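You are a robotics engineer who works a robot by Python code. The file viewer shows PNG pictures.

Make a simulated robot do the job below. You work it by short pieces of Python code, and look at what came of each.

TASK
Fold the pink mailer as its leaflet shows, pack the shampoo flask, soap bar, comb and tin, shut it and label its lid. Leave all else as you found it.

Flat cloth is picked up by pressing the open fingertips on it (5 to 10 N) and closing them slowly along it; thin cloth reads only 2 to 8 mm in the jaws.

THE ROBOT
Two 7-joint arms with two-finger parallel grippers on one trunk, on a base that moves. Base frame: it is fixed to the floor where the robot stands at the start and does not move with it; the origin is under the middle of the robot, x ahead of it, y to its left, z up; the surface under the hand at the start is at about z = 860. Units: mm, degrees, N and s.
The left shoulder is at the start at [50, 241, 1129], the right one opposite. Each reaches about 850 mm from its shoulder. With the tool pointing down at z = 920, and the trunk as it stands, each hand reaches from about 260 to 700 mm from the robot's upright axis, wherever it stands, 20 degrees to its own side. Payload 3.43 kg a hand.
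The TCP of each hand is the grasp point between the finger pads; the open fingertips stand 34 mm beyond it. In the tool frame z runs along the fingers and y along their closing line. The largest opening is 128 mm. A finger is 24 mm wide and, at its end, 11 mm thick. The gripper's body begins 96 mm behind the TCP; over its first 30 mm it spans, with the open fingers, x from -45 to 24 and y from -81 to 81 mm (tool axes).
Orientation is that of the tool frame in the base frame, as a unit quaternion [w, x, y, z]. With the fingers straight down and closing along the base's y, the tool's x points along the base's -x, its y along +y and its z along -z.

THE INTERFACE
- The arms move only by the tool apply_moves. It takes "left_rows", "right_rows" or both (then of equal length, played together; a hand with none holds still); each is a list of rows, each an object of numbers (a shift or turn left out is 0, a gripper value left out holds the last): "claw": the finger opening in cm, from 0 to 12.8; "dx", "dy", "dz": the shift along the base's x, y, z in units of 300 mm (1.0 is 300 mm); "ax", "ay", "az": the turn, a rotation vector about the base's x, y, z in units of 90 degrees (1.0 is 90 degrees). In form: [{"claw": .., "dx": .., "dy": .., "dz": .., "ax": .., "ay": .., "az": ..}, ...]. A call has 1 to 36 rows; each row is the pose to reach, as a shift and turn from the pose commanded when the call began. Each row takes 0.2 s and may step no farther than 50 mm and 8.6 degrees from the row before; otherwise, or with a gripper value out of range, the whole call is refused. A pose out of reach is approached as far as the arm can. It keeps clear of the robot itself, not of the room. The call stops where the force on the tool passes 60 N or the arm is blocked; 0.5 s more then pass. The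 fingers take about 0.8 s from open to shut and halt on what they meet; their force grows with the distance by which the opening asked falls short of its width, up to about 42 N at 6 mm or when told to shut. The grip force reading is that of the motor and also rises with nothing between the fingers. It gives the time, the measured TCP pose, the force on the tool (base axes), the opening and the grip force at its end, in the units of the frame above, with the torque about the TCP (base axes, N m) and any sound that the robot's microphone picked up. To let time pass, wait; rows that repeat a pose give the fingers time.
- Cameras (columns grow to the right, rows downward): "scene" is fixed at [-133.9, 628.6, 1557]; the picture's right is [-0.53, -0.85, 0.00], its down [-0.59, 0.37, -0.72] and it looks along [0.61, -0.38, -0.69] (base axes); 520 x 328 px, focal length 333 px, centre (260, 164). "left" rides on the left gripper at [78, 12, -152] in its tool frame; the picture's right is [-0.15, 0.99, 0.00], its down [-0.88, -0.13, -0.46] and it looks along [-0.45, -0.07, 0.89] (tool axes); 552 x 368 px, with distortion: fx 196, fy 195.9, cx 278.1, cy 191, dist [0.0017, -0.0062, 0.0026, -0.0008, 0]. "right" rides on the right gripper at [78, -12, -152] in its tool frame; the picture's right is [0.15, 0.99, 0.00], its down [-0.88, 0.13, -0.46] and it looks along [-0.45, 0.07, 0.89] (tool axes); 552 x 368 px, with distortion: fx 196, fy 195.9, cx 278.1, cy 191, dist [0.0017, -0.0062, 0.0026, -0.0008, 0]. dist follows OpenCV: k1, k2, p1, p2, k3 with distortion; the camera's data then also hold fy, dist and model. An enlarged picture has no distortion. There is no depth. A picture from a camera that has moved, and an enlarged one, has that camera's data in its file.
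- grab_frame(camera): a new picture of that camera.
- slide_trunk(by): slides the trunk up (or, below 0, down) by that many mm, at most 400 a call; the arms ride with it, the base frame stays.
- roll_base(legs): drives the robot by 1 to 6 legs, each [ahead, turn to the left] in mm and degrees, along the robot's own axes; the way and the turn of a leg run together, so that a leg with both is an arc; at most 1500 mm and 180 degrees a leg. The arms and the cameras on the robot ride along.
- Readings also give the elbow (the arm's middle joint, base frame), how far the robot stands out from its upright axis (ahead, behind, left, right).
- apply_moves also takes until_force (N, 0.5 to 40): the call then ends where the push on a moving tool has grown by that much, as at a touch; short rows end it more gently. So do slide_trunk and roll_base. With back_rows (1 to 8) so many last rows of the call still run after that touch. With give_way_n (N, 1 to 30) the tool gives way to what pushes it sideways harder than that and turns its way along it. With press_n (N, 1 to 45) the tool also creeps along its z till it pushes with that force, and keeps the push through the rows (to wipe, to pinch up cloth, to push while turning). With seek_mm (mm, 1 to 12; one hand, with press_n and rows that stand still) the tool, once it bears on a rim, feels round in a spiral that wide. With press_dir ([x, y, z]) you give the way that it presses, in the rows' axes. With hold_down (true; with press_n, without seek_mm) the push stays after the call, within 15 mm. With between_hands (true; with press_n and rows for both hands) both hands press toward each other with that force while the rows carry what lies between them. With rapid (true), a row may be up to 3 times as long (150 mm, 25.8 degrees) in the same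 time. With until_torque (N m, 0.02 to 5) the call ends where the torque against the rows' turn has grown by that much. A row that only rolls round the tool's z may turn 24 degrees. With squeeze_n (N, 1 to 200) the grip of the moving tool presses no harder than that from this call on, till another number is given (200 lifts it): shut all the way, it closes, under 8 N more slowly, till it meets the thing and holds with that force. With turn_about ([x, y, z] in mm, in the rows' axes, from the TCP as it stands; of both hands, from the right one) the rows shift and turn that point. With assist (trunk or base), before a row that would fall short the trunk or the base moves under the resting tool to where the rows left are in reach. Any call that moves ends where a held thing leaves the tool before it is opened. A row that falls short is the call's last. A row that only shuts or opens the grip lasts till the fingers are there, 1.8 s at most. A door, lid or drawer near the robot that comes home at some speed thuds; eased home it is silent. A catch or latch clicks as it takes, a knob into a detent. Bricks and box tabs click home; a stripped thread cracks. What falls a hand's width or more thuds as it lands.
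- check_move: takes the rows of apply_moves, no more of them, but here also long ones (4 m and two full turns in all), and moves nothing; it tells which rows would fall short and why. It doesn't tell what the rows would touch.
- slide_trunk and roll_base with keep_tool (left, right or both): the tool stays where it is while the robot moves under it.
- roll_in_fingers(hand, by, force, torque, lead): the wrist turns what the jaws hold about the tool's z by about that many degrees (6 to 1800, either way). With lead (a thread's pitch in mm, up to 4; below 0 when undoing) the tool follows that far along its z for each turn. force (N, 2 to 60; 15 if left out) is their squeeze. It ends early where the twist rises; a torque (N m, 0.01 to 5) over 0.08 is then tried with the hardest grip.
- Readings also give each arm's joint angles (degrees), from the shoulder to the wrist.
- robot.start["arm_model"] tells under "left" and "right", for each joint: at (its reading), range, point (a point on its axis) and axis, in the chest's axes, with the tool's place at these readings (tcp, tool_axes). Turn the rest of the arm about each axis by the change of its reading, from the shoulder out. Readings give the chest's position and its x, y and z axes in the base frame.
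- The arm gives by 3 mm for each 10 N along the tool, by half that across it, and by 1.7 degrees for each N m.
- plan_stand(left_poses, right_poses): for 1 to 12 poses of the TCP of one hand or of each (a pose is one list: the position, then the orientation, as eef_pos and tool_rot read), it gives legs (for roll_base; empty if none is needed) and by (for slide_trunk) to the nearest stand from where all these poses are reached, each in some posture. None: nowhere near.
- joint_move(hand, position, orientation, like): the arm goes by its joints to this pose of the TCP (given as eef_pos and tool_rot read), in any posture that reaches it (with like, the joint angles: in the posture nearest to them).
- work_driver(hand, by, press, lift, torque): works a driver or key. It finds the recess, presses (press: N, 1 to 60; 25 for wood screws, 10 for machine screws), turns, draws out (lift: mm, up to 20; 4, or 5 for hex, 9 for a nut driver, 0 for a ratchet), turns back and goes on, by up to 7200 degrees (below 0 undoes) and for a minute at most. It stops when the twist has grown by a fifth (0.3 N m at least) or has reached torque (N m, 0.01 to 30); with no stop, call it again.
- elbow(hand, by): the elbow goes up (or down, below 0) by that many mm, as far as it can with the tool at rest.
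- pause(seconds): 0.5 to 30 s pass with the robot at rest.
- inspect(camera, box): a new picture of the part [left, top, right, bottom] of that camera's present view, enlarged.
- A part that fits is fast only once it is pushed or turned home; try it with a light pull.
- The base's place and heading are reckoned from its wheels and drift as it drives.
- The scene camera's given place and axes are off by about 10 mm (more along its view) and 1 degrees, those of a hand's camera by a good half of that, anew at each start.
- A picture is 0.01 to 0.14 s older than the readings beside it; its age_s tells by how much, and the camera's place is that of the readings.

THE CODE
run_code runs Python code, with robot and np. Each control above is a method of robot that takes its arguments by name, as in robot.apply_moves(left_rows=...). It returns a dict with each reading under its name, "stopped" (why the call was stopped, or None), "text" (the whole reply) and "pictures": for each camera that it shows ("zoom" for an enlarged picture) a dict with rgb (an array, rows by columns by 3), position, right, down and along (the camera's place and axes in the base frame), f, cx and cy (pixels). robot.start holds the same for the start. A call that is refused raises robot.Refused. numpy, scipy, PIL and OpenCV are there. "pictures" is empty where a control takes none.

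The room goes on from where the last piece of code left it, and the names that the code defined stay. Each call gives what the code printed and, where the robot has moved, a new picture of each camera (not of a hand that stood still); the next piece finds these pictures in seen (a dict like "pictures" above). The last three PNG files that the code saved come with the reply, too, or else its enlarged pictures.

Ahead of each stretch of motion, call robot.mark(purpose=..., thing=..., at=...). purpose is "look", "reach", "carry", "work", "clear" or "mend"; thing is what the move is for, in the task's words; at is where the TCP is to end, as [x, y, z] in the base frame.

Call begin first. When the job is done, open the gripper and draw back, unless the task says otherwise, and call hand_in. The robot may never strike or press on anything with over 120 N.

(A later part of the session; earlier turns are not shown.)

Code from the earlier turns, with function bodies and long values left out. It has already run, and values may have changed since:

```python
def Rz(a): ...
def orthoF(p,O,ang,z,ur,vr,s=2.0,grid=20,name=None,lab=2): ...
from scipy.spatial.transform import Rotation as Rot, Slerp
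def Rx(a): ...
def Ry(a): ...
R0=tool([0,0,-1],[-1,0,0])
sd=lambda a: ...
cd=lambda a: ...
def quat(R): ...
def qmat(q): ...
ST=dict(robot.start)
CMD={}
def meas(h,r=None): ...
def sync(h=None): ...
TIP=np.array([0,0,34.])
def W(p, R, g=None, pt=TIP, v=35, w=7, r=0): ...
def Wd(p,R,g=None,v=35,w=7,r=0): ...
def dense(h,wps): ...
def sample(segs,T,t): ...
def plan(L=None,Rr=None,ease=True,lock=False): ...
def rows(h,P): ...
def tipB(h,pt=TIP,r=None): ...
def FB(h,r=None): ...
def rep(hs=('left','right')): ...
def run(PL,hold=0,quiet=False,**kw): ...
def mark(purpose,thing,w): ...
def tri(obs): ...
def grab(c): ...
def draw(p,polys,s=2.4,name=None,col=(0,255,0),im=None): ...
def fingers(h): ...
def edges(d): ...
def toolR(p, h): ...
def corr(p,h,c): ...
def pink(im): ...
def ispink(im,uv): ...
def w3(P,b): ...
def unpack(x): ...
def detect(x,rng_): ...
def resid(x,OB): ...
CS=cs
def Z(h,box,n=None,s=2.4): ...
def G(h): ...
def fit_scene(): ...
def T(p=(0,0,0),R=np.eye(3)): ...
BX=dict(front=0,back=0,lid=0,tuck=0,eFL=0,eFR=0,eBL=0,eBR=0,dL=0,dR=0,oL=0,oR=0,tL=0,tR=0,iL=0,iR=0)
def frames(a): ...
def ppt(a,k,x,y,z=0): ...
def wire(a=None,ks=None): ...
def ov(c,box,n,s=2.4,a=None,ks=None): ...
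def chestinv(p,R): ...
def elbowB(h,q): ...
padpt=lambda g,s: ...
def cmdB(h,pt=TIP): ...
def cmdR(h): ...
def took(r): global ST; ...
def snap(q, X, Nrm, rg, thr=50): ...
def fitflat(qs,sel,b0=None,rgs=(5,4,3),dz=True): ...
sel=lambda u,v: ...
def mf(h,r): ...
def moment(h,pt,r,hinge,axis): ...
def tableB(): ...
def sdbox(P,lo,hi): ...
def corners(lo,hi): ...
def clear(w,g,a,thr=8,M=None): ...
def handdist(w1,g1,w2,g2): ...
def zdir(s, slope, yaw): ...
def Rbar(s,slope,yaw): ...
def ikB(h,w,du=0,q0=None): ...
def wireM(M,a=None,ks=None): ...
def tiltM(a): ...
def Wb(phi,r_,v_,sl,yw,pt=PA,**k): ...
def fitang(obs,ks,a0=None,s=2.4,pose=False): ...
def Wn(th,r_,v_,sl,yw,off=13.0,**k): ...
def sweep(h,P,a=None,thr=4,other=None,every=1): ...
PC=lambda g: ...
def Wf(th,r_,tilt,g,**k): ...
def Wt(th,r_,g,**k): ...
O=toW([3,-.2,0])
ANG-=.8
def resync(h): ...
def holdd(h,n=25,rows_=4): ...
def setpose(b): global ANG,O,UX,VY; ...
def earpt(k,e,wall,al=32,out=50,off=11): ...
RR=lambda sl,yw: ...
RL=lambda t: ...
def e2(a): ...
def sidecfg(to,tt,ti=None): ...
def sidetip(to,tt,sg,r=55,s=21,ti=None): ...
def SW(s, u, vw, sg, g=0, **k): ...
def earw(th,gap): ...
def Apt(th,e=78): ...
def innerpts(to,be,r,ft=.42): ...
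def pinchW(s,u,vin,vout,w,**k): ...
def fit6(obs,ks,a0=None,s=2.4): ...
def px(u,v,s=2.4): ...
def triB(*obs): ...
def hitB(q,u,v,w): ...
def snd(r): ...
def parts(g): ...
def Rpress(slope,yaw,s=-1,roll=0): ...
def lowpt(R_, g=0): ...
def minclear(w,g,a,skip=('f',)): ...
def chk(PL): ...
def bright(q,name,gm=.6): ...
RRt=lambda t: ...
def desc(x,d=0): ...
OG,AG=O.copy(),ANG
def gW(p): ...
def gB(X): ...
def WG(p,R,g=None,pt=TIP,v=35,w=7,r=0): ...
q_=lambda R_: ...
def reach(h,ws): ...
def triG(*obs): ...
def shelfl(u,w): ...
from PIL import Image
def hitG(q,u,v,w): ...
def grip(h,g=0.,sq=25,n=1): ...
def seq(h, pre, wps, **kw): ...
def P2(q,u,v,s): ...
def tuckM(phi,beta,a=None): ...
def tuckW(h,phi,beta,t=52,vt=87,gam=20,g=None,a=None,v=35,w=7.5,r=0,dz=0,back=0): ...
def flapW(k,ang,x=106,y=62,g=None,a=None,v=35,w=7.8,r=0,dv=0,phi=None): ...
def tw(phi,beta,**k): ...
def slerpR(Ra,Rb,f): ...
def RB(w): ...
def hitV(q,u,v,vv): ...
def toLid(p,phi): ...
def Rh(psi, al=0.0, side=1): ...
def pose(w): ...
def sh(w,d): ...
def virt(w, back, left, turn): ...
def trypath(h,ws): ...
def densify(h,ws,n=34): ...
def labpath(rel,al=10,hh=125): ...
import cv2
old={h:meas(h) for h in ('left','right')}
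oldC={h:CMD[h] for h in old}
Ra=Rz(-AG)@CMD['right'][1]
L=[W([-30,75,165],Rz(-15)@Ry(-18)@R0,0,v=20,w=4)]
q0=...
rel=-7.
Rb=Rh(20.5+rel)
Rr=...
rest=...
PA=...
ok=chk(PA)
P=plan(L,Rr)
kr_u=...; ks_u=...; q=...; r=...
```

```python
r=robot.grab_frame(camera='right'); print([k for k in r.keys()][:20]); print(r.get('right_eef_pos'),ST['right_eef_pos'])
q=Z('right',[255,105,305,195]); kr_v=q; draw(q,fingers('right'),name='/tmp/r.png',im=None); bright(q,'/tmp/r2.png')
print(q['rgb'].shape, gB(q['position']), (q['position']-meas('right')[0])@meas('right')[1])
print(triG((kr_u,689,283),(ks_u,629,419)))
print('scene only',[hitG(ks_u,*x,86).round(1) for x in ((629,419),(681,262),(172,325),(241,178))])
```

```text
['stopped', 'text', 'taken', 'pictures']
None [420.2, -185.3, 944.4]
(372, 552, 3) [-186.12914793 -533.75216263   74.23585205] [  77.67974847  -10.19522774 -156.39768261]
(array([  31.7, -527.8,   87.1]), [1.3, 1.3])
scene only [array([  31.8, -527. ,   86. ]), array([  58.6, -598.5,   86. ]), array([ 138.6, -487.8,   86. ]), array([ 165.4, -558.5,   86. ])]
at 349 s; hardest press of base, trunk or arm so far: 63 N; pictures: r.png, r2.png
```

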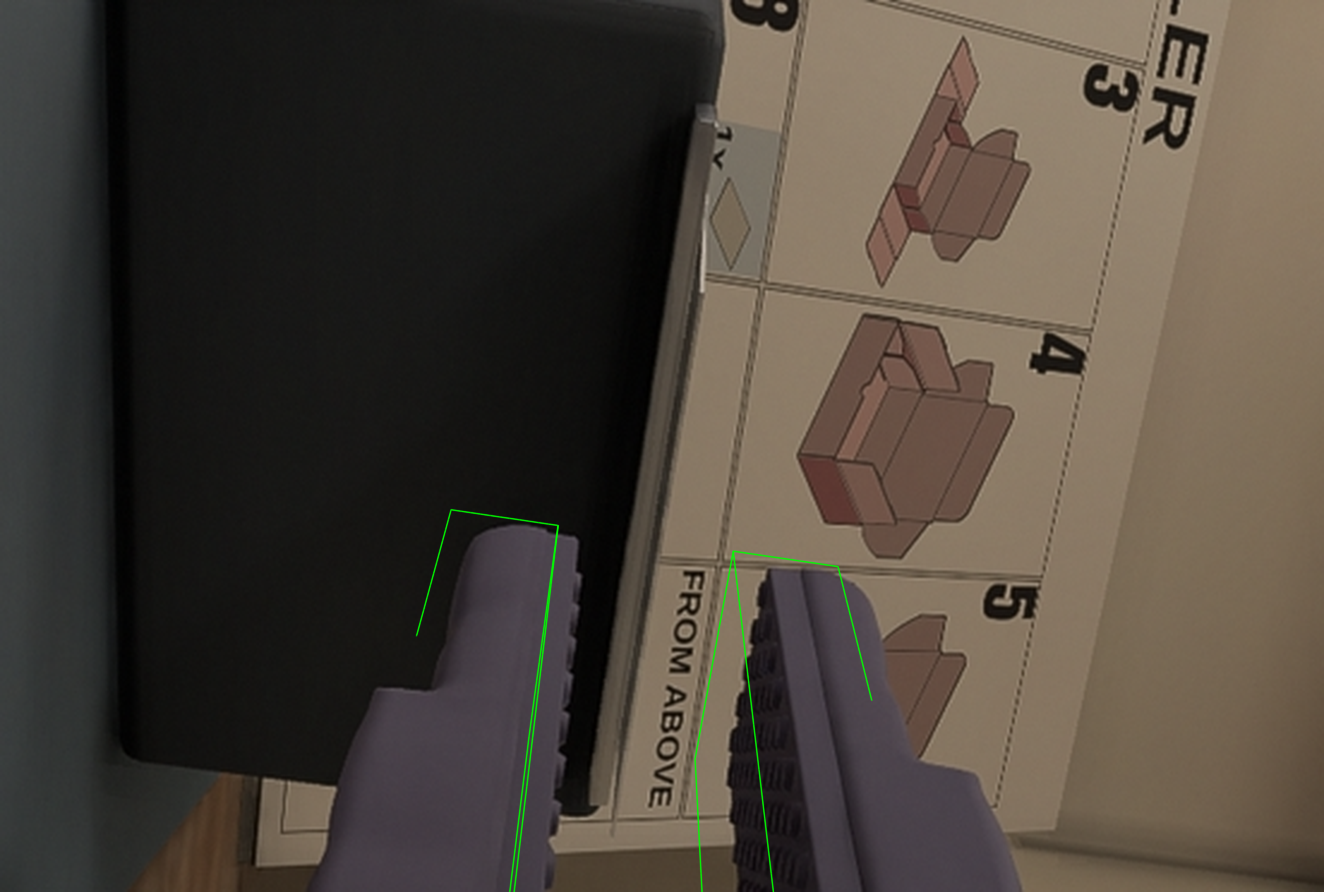

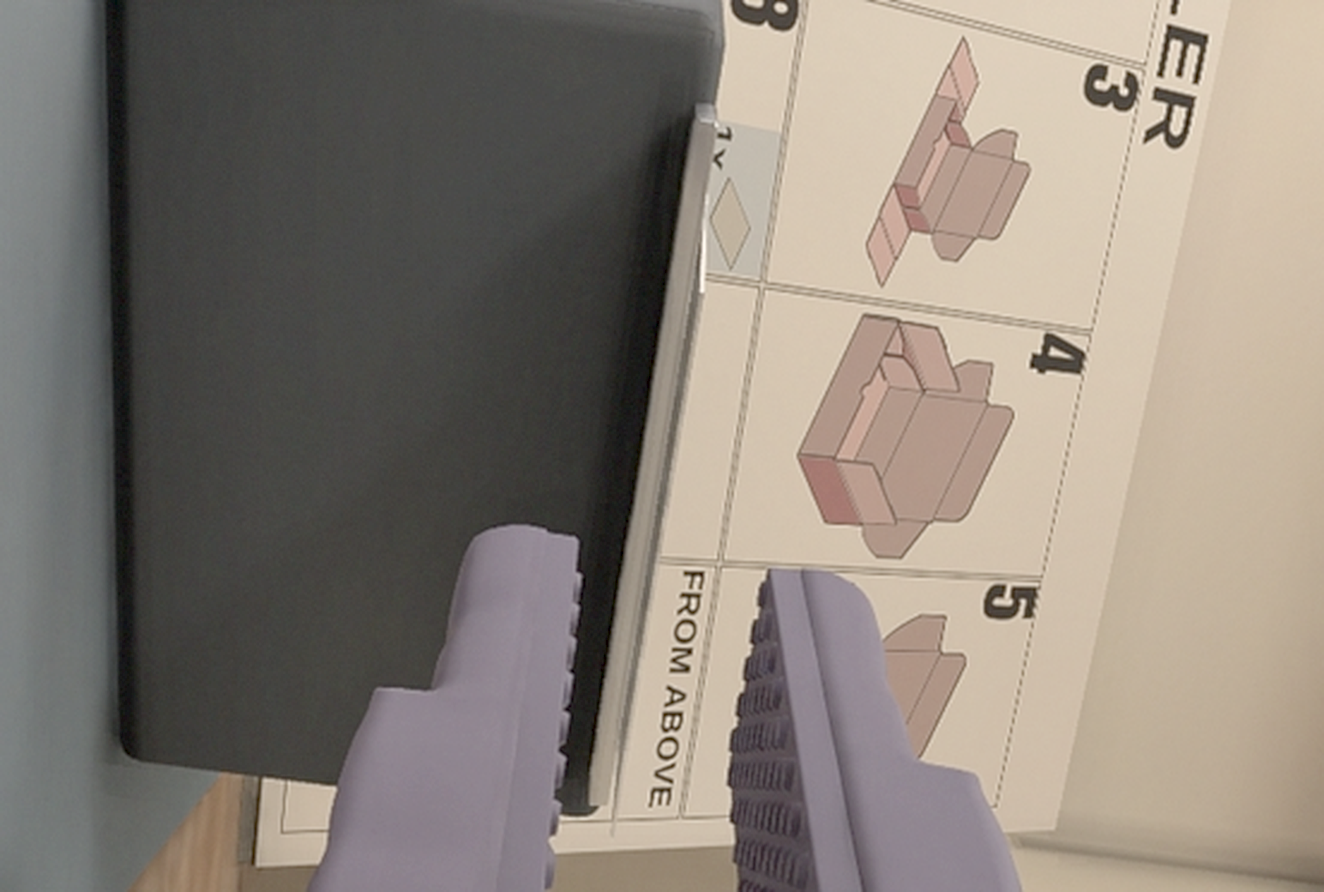

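```python
raw=robot.grab_frame(camera='right')['pictures']['right']; p,R=meas('right'); print((np.array(raw['position'])-p)@R, CS['right'])
r=robot.pause(seconds=0.5); took(r); rep(); p,R=meas('right'); print((np.array(raw['position'])-p)@R, gB(p+R@TIP).round(1))
draw(kr_v,fingers('right'),name='/tmp/r.png')
def hitPl(q,u,v,p0,n):
    a_,b_=hitG(q,u,v,0.),hitG(q,u,v,100.); return a_+(b_-a_)*((p0-a_)@n)/((b_-a_)@n)
ax=np.array([np.cos(np.radians(20.5)),np.sin(np.radians(20.5)),0]); lt=np.array([-ax[1],ax[0],0])
for nm,x,off in (('label NL',(702,292),0),('label NR',(613,834),0),('bar near-left top',(713,122),23.6)):
    print(nm,hitPl(kr_v,*x,np.array([49,-563,85.])+off*ax,ax).round(1))
```

```text
[  76.73764581   -9.23625245 -153.22335121] [-0.80426859  0.49289918 -3.31562499  1.40662995 -0.02383911  0.34985239]
 left: tip [-31.5  72.8 162.3] z [ 0.29 -0.08 -0.95] F [-0.7 -0.3 -0.2] T [ 0.01 -0.01 -0.01] gap 0.0 gf 28.3 err [-1.3 -2.3 -2.6] q [120, 20, -108, 78, 108, -76, 39]
 right: tip [ -80.2 -567.8   83.1] z [0.98 0.22 0.01] F [ 0.2 -0.3  0.1] T [-0.02 -0.   -0.02] gap 18.2 gf 0.1 err [-1.2  1.4 -1.6] q [-14, 40, 40, 87, 119, -44, 16]
[  76.84069537   -9.03299941 -152.96013356] [  16.8 -565.7   84.6]
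label NL [  36.2 -528.8   88.3]
label NR [  62.1 -598.1   88.3]
bar near-left top [  54.2 -509.4   87.9]
at 350 s; hardest press of base, trunk or arm so far: 63 N; pictures: scene, r.png
```

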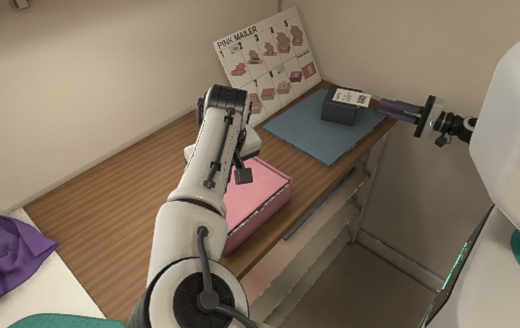

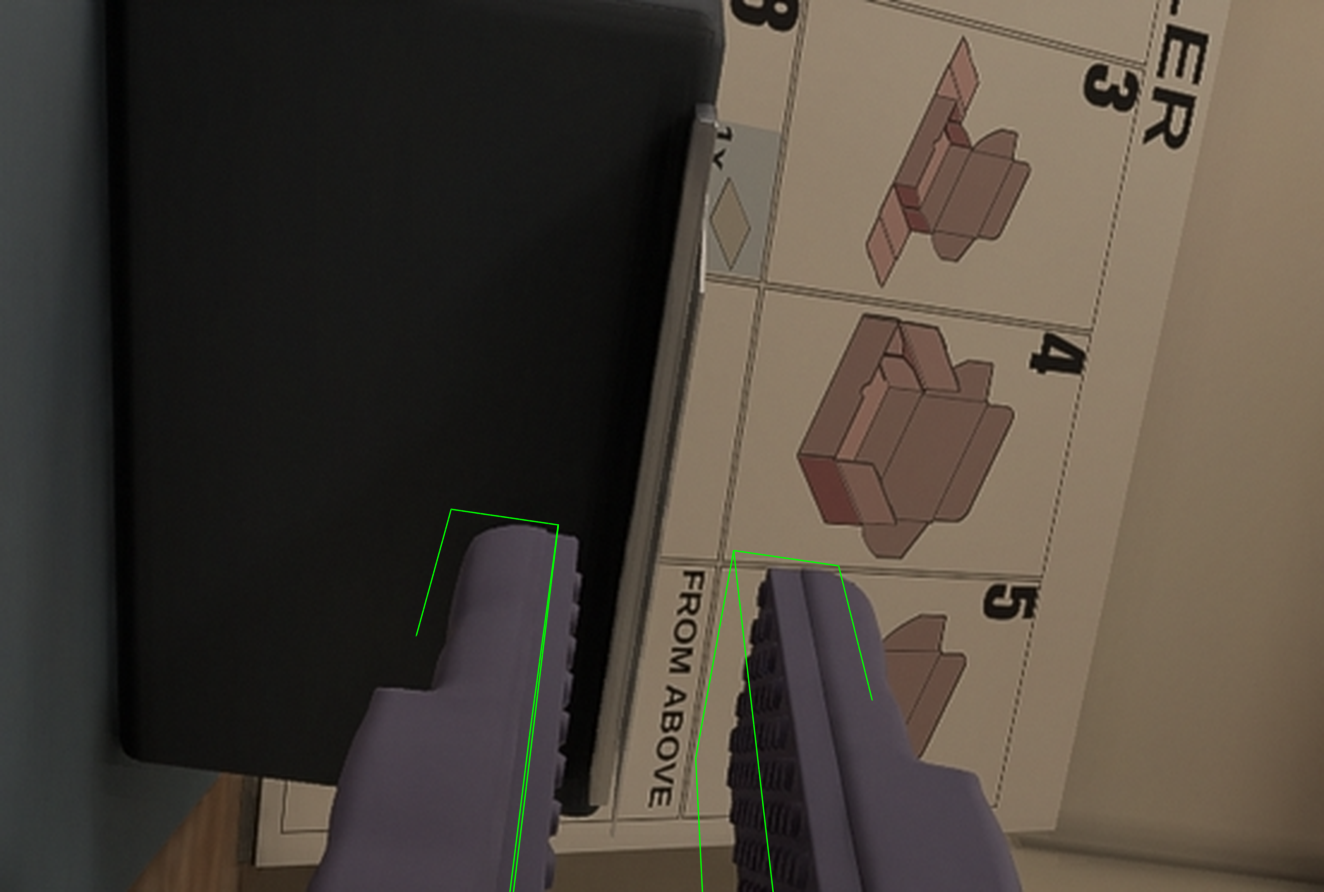

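```python
Rr=[WG([65.5,-558.2,87],Rb,14,v=16)]
P=plan(None,Rr)
if chk(P):
    r=run(P,squeeze_n=200); print(r['stopped']); p,R=meas('right'); print(gB(p+R@TIP).round(1))
    q=Z('right',[245,100,315,205]); kr_w=q; bright(q,'/tmp/r.png')
    q=Z('scene',[322,75,412,135]); ks_w=q; draw(q,fingers('right'),name='/tmp/s.png')
```

```text
5 rows: every row is in reach
t 351.2
 right: tip [ -33.  -560.7   86.5] z [0.98 0.22 0.01] F [-0.3  0.1  0.2] T [ 0.01 -0.   -0.03] gap 14.3 gf 0.0 err [-1.7  0.4  0.7] q [-5, 43, 31, 82, 119, -41, 15]
None
[  63.8 -557.9   88. ]
at 351 s; hardest press of base, trunk or arm so far: 63 N; pictures: scene, right, r.png, s.png
```

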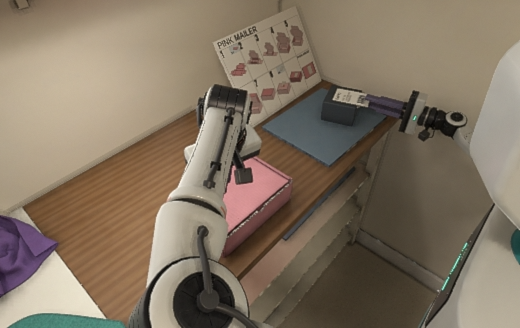

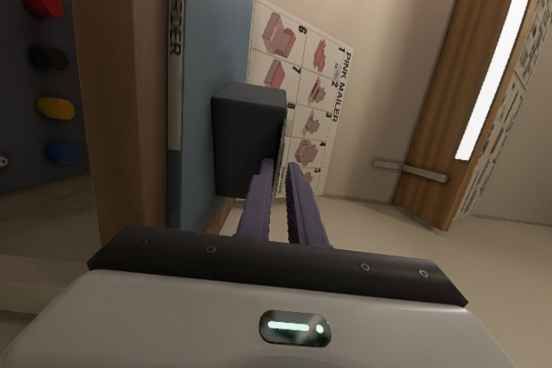

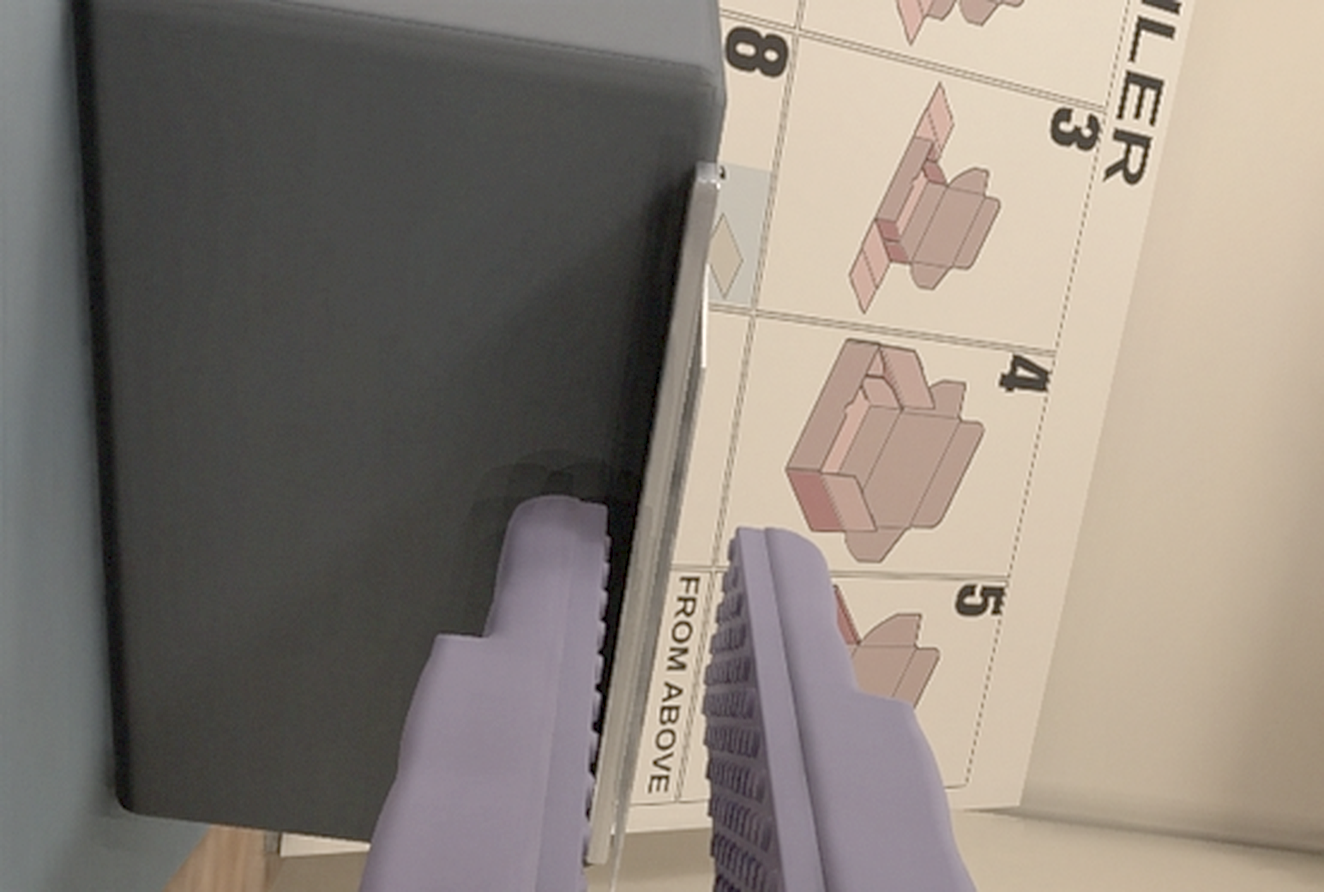

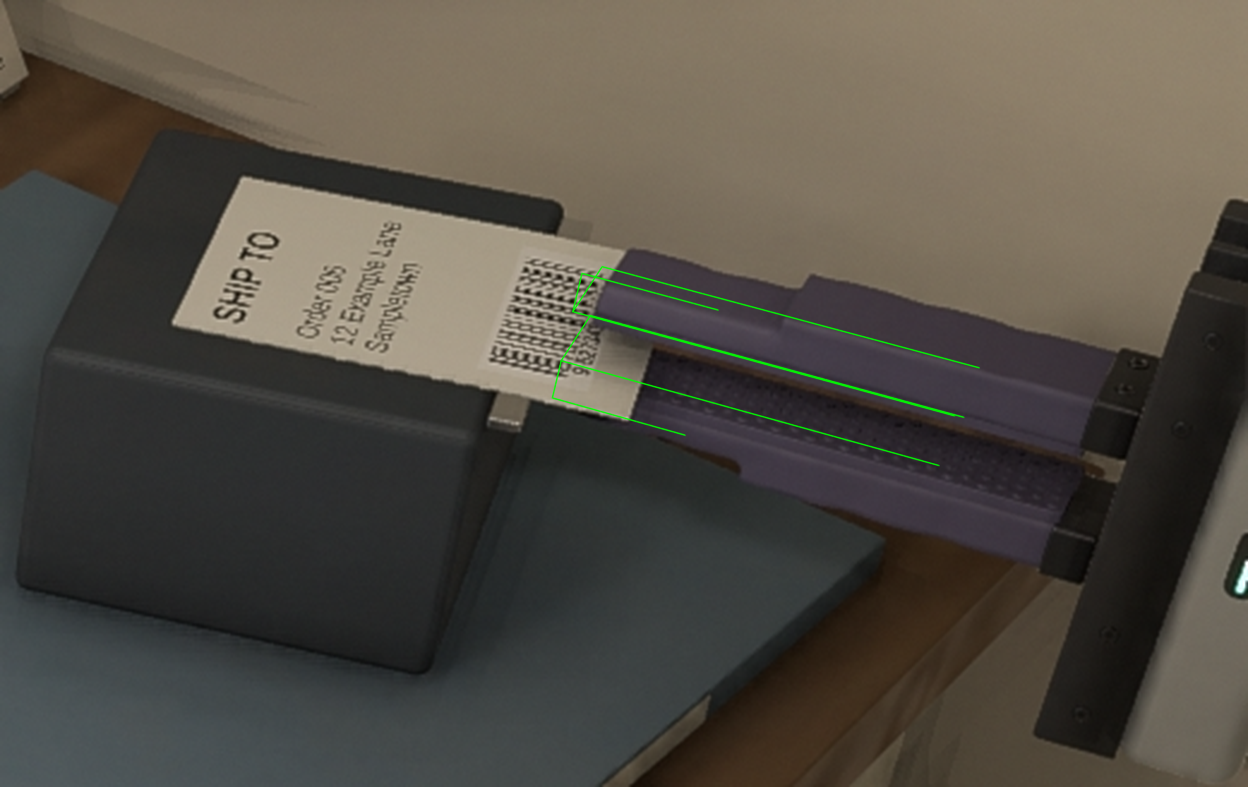

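```python
w_=WG([68.3,-557.2,87],Rb)
r=run({'right':[(w_['p'],w_['R'],12.),(w_['p'],w_['R'],0.)]},squeeze_n=200)
Rr=[WG([66,-558,93],Rb,0,v=3),WG([58,-560,108],Rb,0,v=7)]
P=plan(None,Rr)
if chk(P):
    mark('carry','label',W([-38,-20,95],Rh(rel,9))); r=run(P,until_force=12); print(r['stopped']); snd(r)
    q=Z('right',[215,60,345,205]); kr_x=q; bright(q,'/tmp/r.png')
    q=Z('scene',[322,68,412,128]); ks_x=q; draw(q,fingers('right'),name='/tmp/s.png')
```

```text
t 352.1
 right: tip [ -29.6 -559.2   86.4] z [0.98 0.22 0.01] F [-0.5  1.3  1.4] T [-0.16 -0.07 -0.03] gap 0.0 gf 39.3 err [-1.1  0.9  0.6] q [-5, 43, 30, 82, 118, -40, 15]
6 rows: every row is in reach
t 354.1
 right: tip [ -39.  -563.4  106.4] z [0.98 0.22 0.  ] F [ 0.  -0.3 -0.3] T [0.03 0.   0.  ] gap 0.0 gf 38.9 err [-0.2 -0.6 -0.2] q [-8, 45, 33, 85, 118, -40, 19]
None
sound: []
at 354 s; hardest press of base, trunk or arm so far: 63 N; pictures: scene, right, r.png, s.png
```

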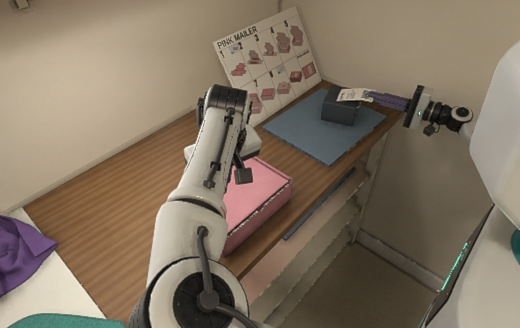

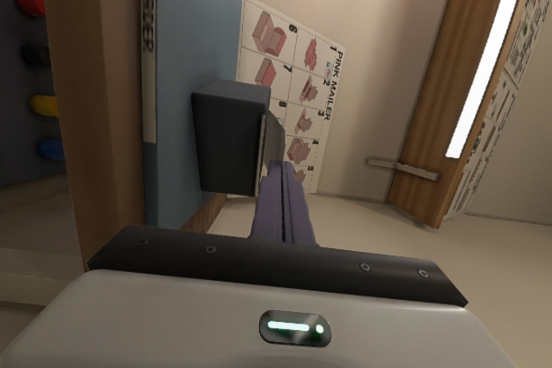

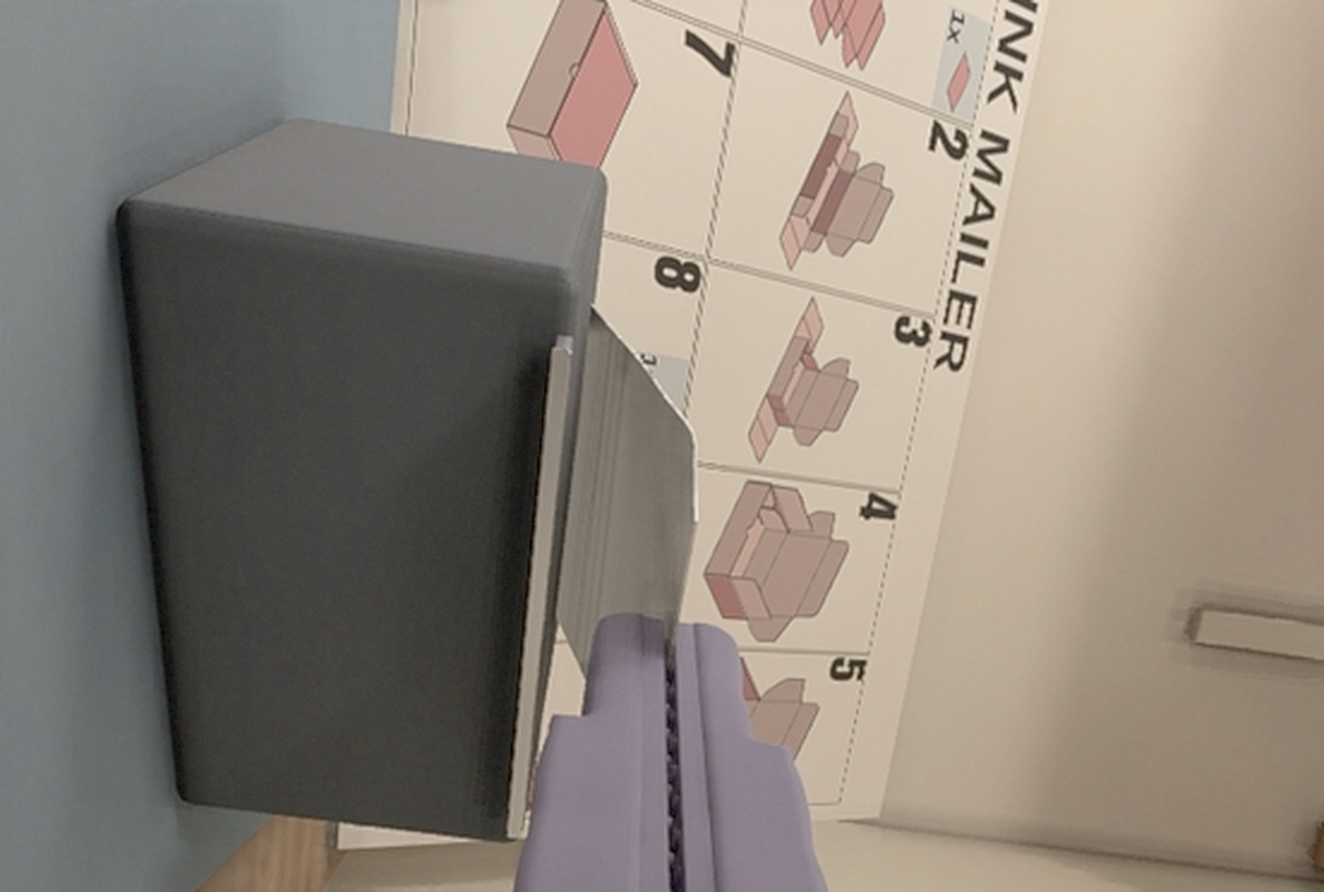

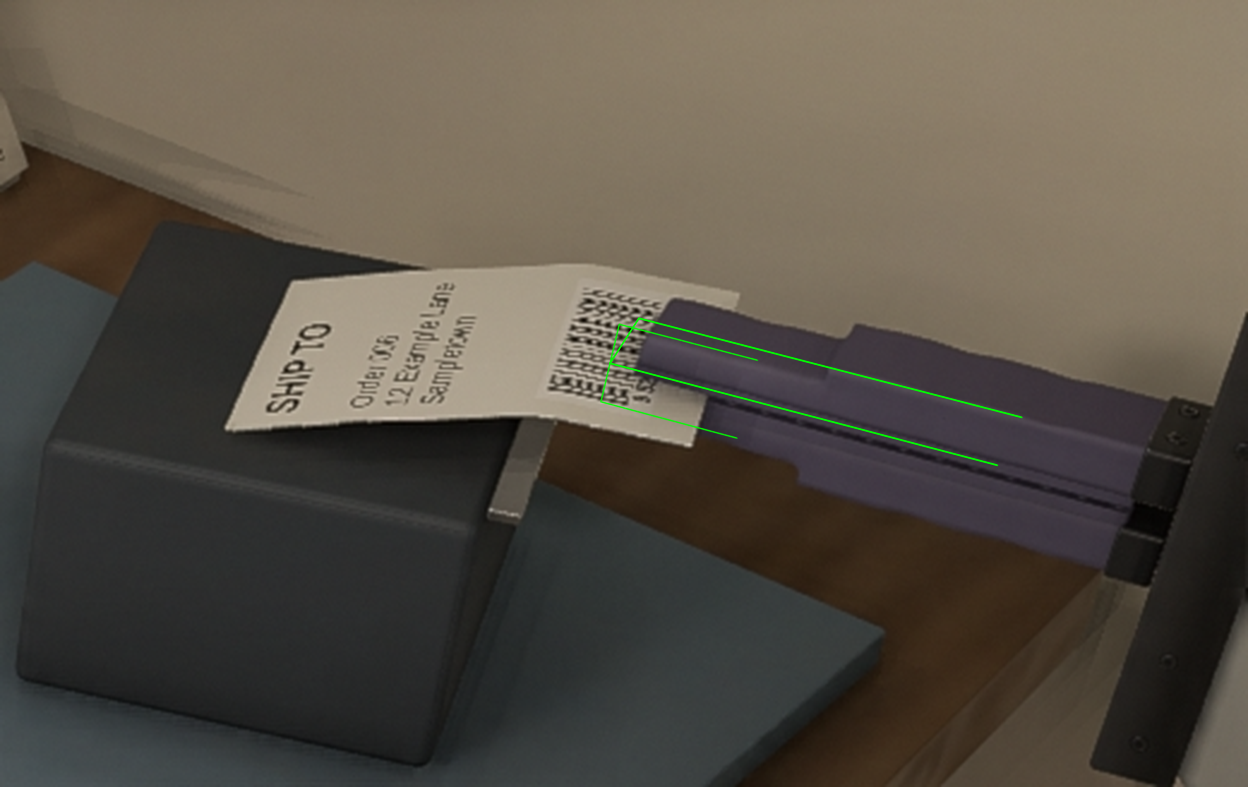

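```python
Rr=[WG([48,-552,150],Rh(20.5+rel,2),0,v=24,r=1.2),WG([45,-380,165],Rh(10+rel,8),0,v=34,r=1.5),WG([45,-200,168],Rh(4+rel,8),0,v=34,r=1.5),W([-36,-20,165],Rh(rel,8),0,v=30)]
rest=[W([-38,-20,95],Rh(rel,12)),W([-75,-15,102],Rh(rel,12))]
ok=chk(plan(None,Rr+rest)); P=plan(None,Rr)
sweep('right',P['right'][-6:],thr=10,other='left'); print(handdist(Rr[-1],0,dict(zip('pR',meas('left'))),0))
q0=ST['right_joint angles']
for p_,R_,g_ in P['right'][::3]+[P['right'][-1]]:
    e=ikB('right',dict(p=p_,R=R_),q0=q0); q0=e[1]; print(gB(p_+R_@TIP).round(),e)
```

```text
23 rows: every row is in reach
48
[  55. -558.  119.] (0.0, [-2, 39, 38, 87, 104, -48, 27], [-545.0, -459.0, 37.0])
[  47. -501.  154.] (0.0, [-5, 36, 39, 107, 81, -45, 54], [-557.0, -446.0, 26.0])
[  45. -404.  163.] (0.0, [-1, 27, 28, 128, 43, -52, 84], [-542.0, -402.0, -3.0])
[  45. -306.  166.] (0.0, [5, 19, 7, 138, 11, -61, 102], [-511.0, -353.0, -21.0])
[  45. -209.  168.] (0.0, [12, 10, -18, 138, -19, -70, 113], [-475.0, -300.0, -27.0])
[  48. -120.  167.] (0.0, [19, 3, -36, 129, -37, -77, 123], [-439.0, -253.0, -18.0])
[ 52. -32. 167.] (0.0, [28, -5, -49, 115, -47, -84, 133], [-401.0, -206.0, 4.0])
[ 52. -17. 166.] (0.0, [29, -7, -51, 112, -48, -85, 135], [-395.0, -197.0, 9.0])
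at 354 s; hardest press of base, trunk or arm so far: 63 N; pictures: scene
```

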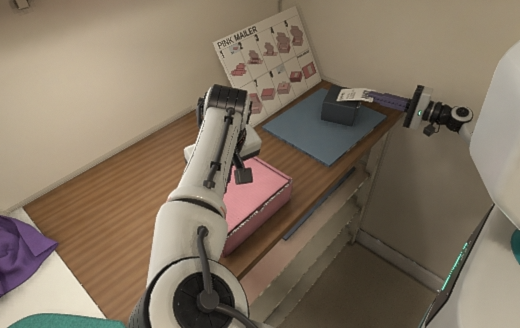

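```python
if chk(P):
    r=run(P,squeeze_n=200); print(r['stopped']); snd(r); print(gB(np.array(ST['right_elbow'])).round())
    q=G('right'); kr_y=q; draw(q,wire(BX,['front','lid','tL','tR'])+fingers('right'),name='/tmp/r.png')
    q=G('left'); kl_y=q; draw(q,wire(BX,['front','lid','tL','tR'])+fingers('right'),name='/tmp/l.png')
    q=Z('scene',[170,110,330,260]); ks_y=q; draw(q,wire(BX,['lid'])+fingers('right'),name='/tmp/s.png')
```

```text
20 rows: every row is in reach
t 359.3
 right: tip [-36.6 -20.9 164.2] z [ 0.98 -0.12 -0.13] F [-0.6 -0.2 -0.3] T [ 0.   -0.02  0.03] gap 0.0 gf 39.4 err [-0.6 -0.9 -1. ] q [23, -12, -46, 112, -53, -78, 130]
None
sound: []
[-334. -176.    0.]
at 359 s; hardest press of base, trunk or arm so far: 63 N; pictures: scene, right, r.png, l.png, s.png
```

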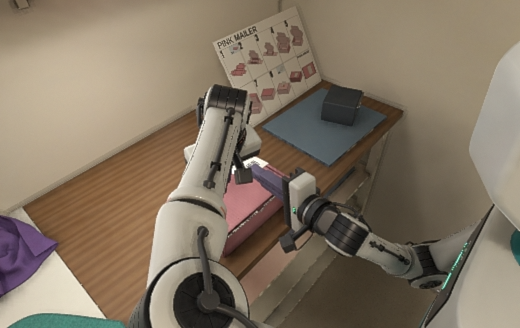

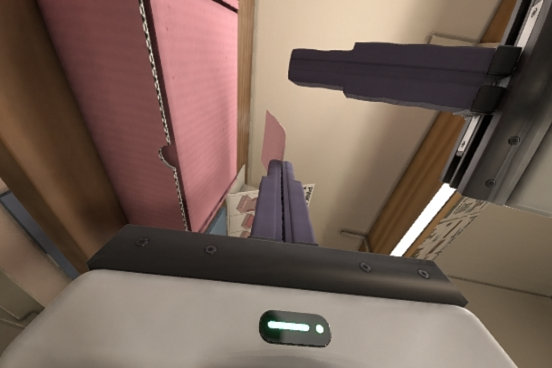

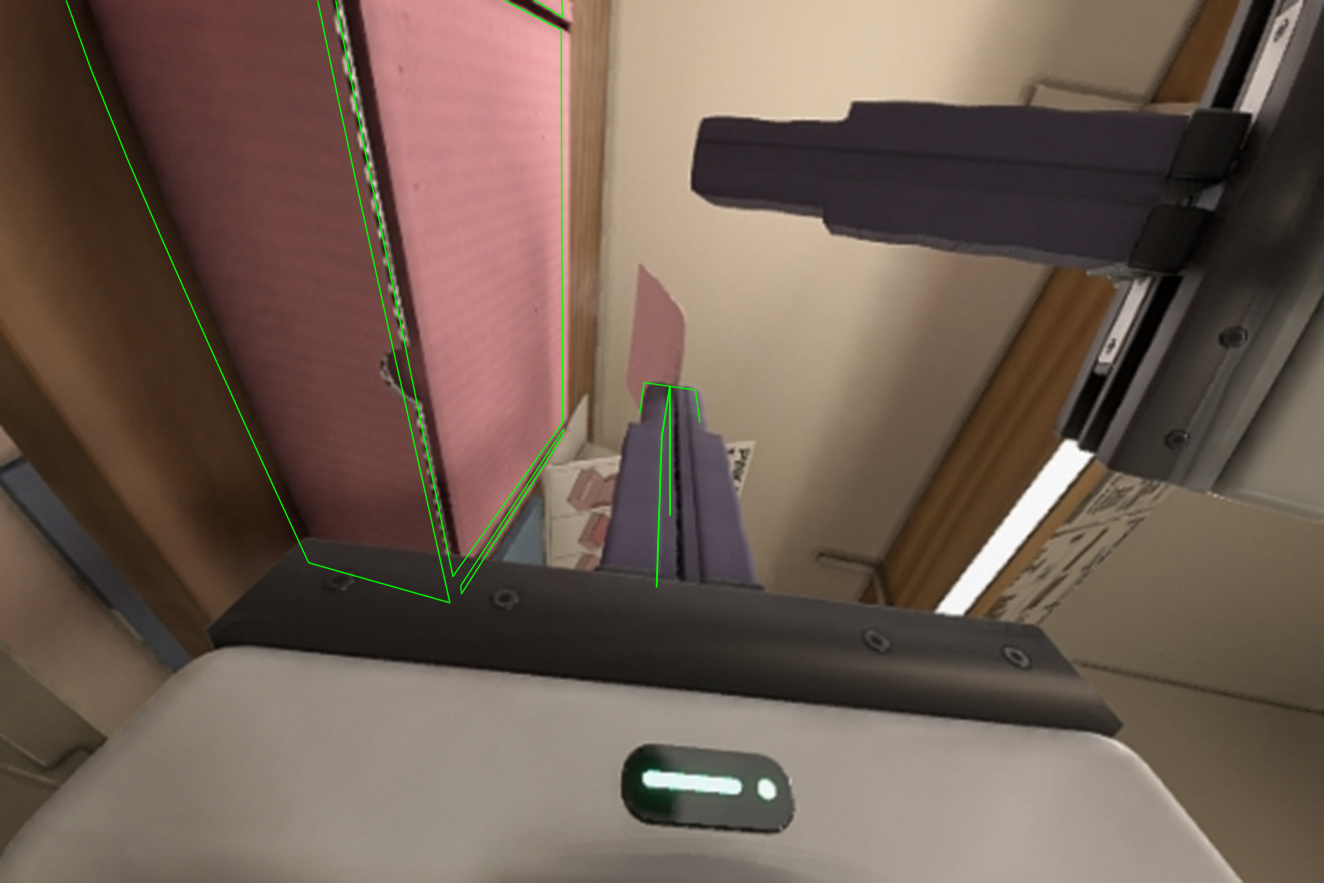

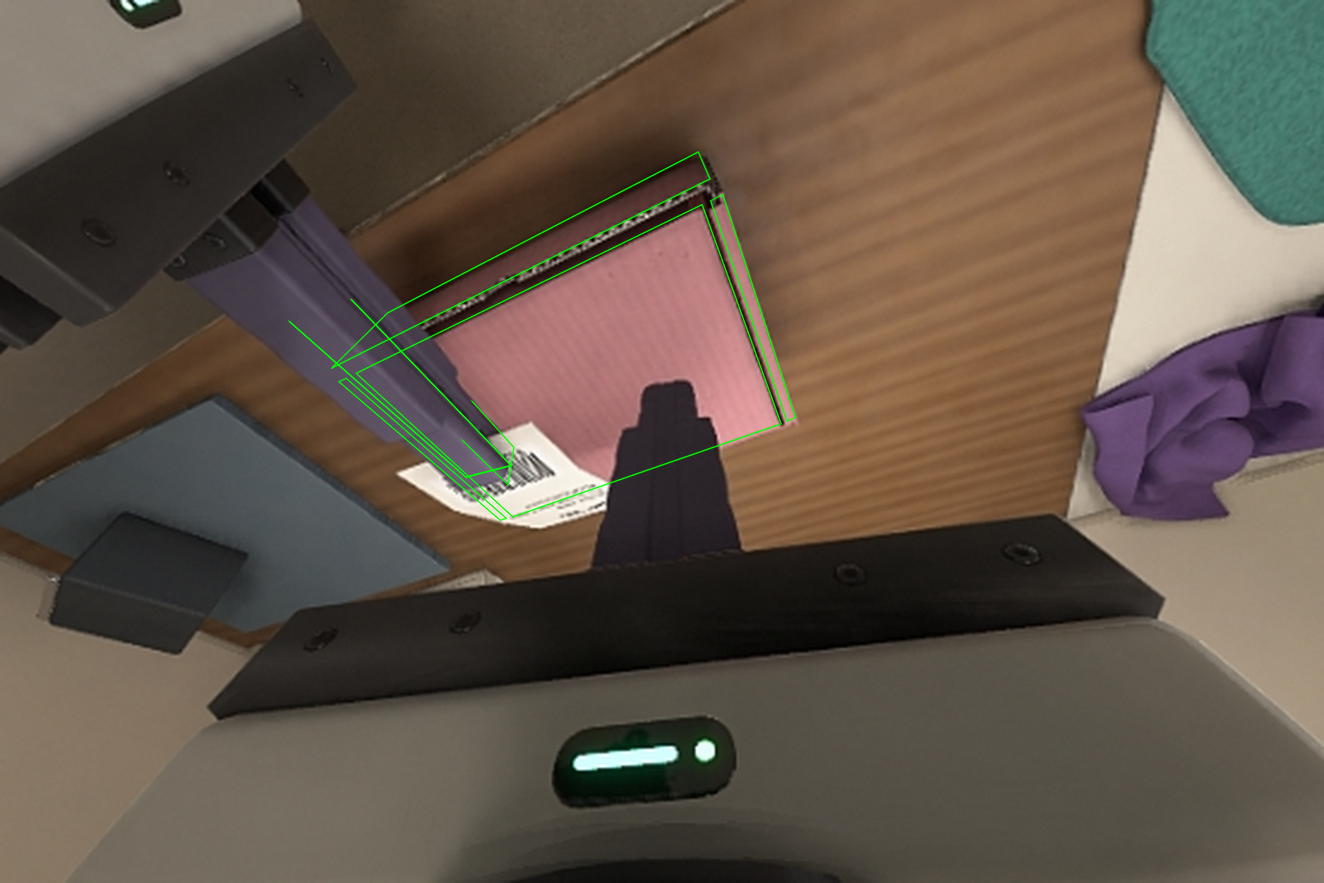

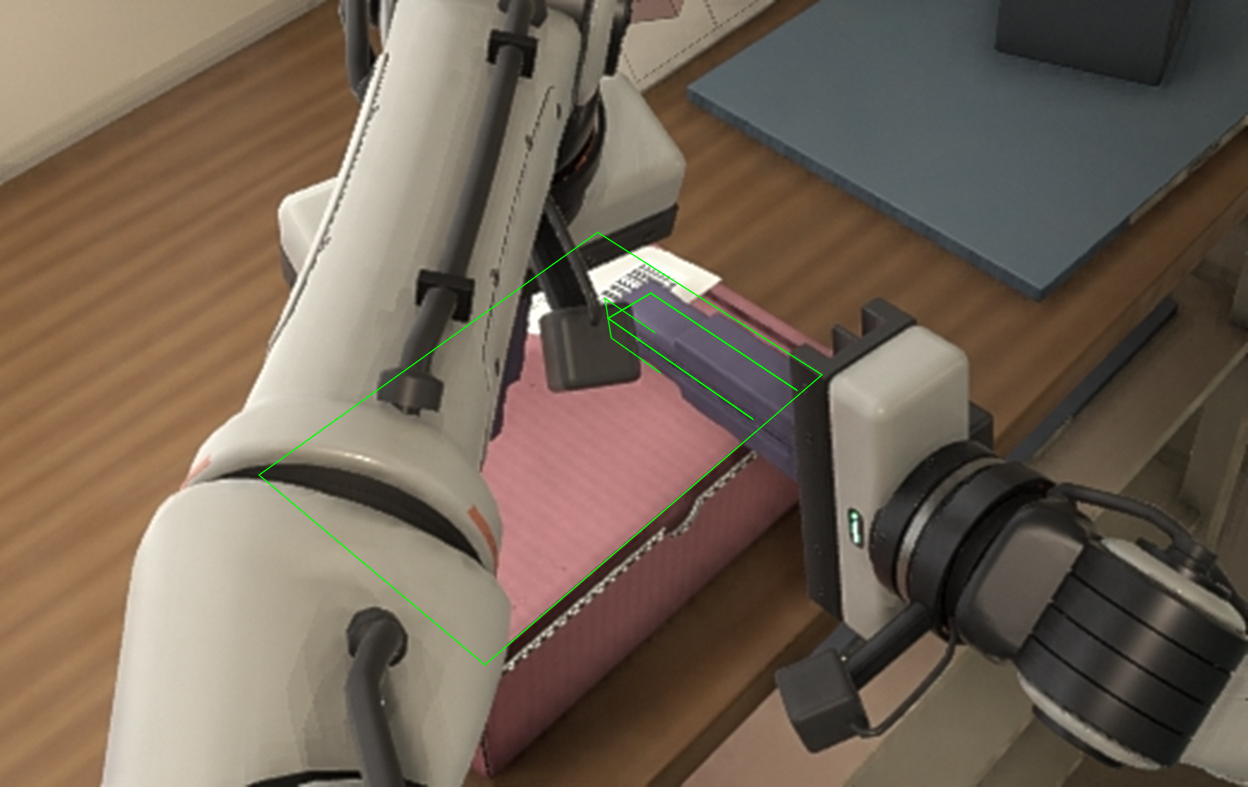

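```python
kl_z=Z('left',[155,165,275,235]); Image.fromarray(kl_z['rgb']).resize((int(kl_z['rgb'].shape[1]*2.4),int(kl_z['rgb'].shape[0]*2.4)),Image.LANCZOS).save('/tmp/l.png')
kr_z=Z('right',[225,100,325,180]); bright(kr_z,'/tmp/r.png')
orthoF(Z('left',[130,55,345,230]),O,ANG,80,(-110,110),(-150,150),s=4,grid=10,name='/tmp/o1.png');
```

```text
at 359 s; hardest press of base, trunk or arm so far: 63 N; pictures: l.png, r.png, o1.png
```

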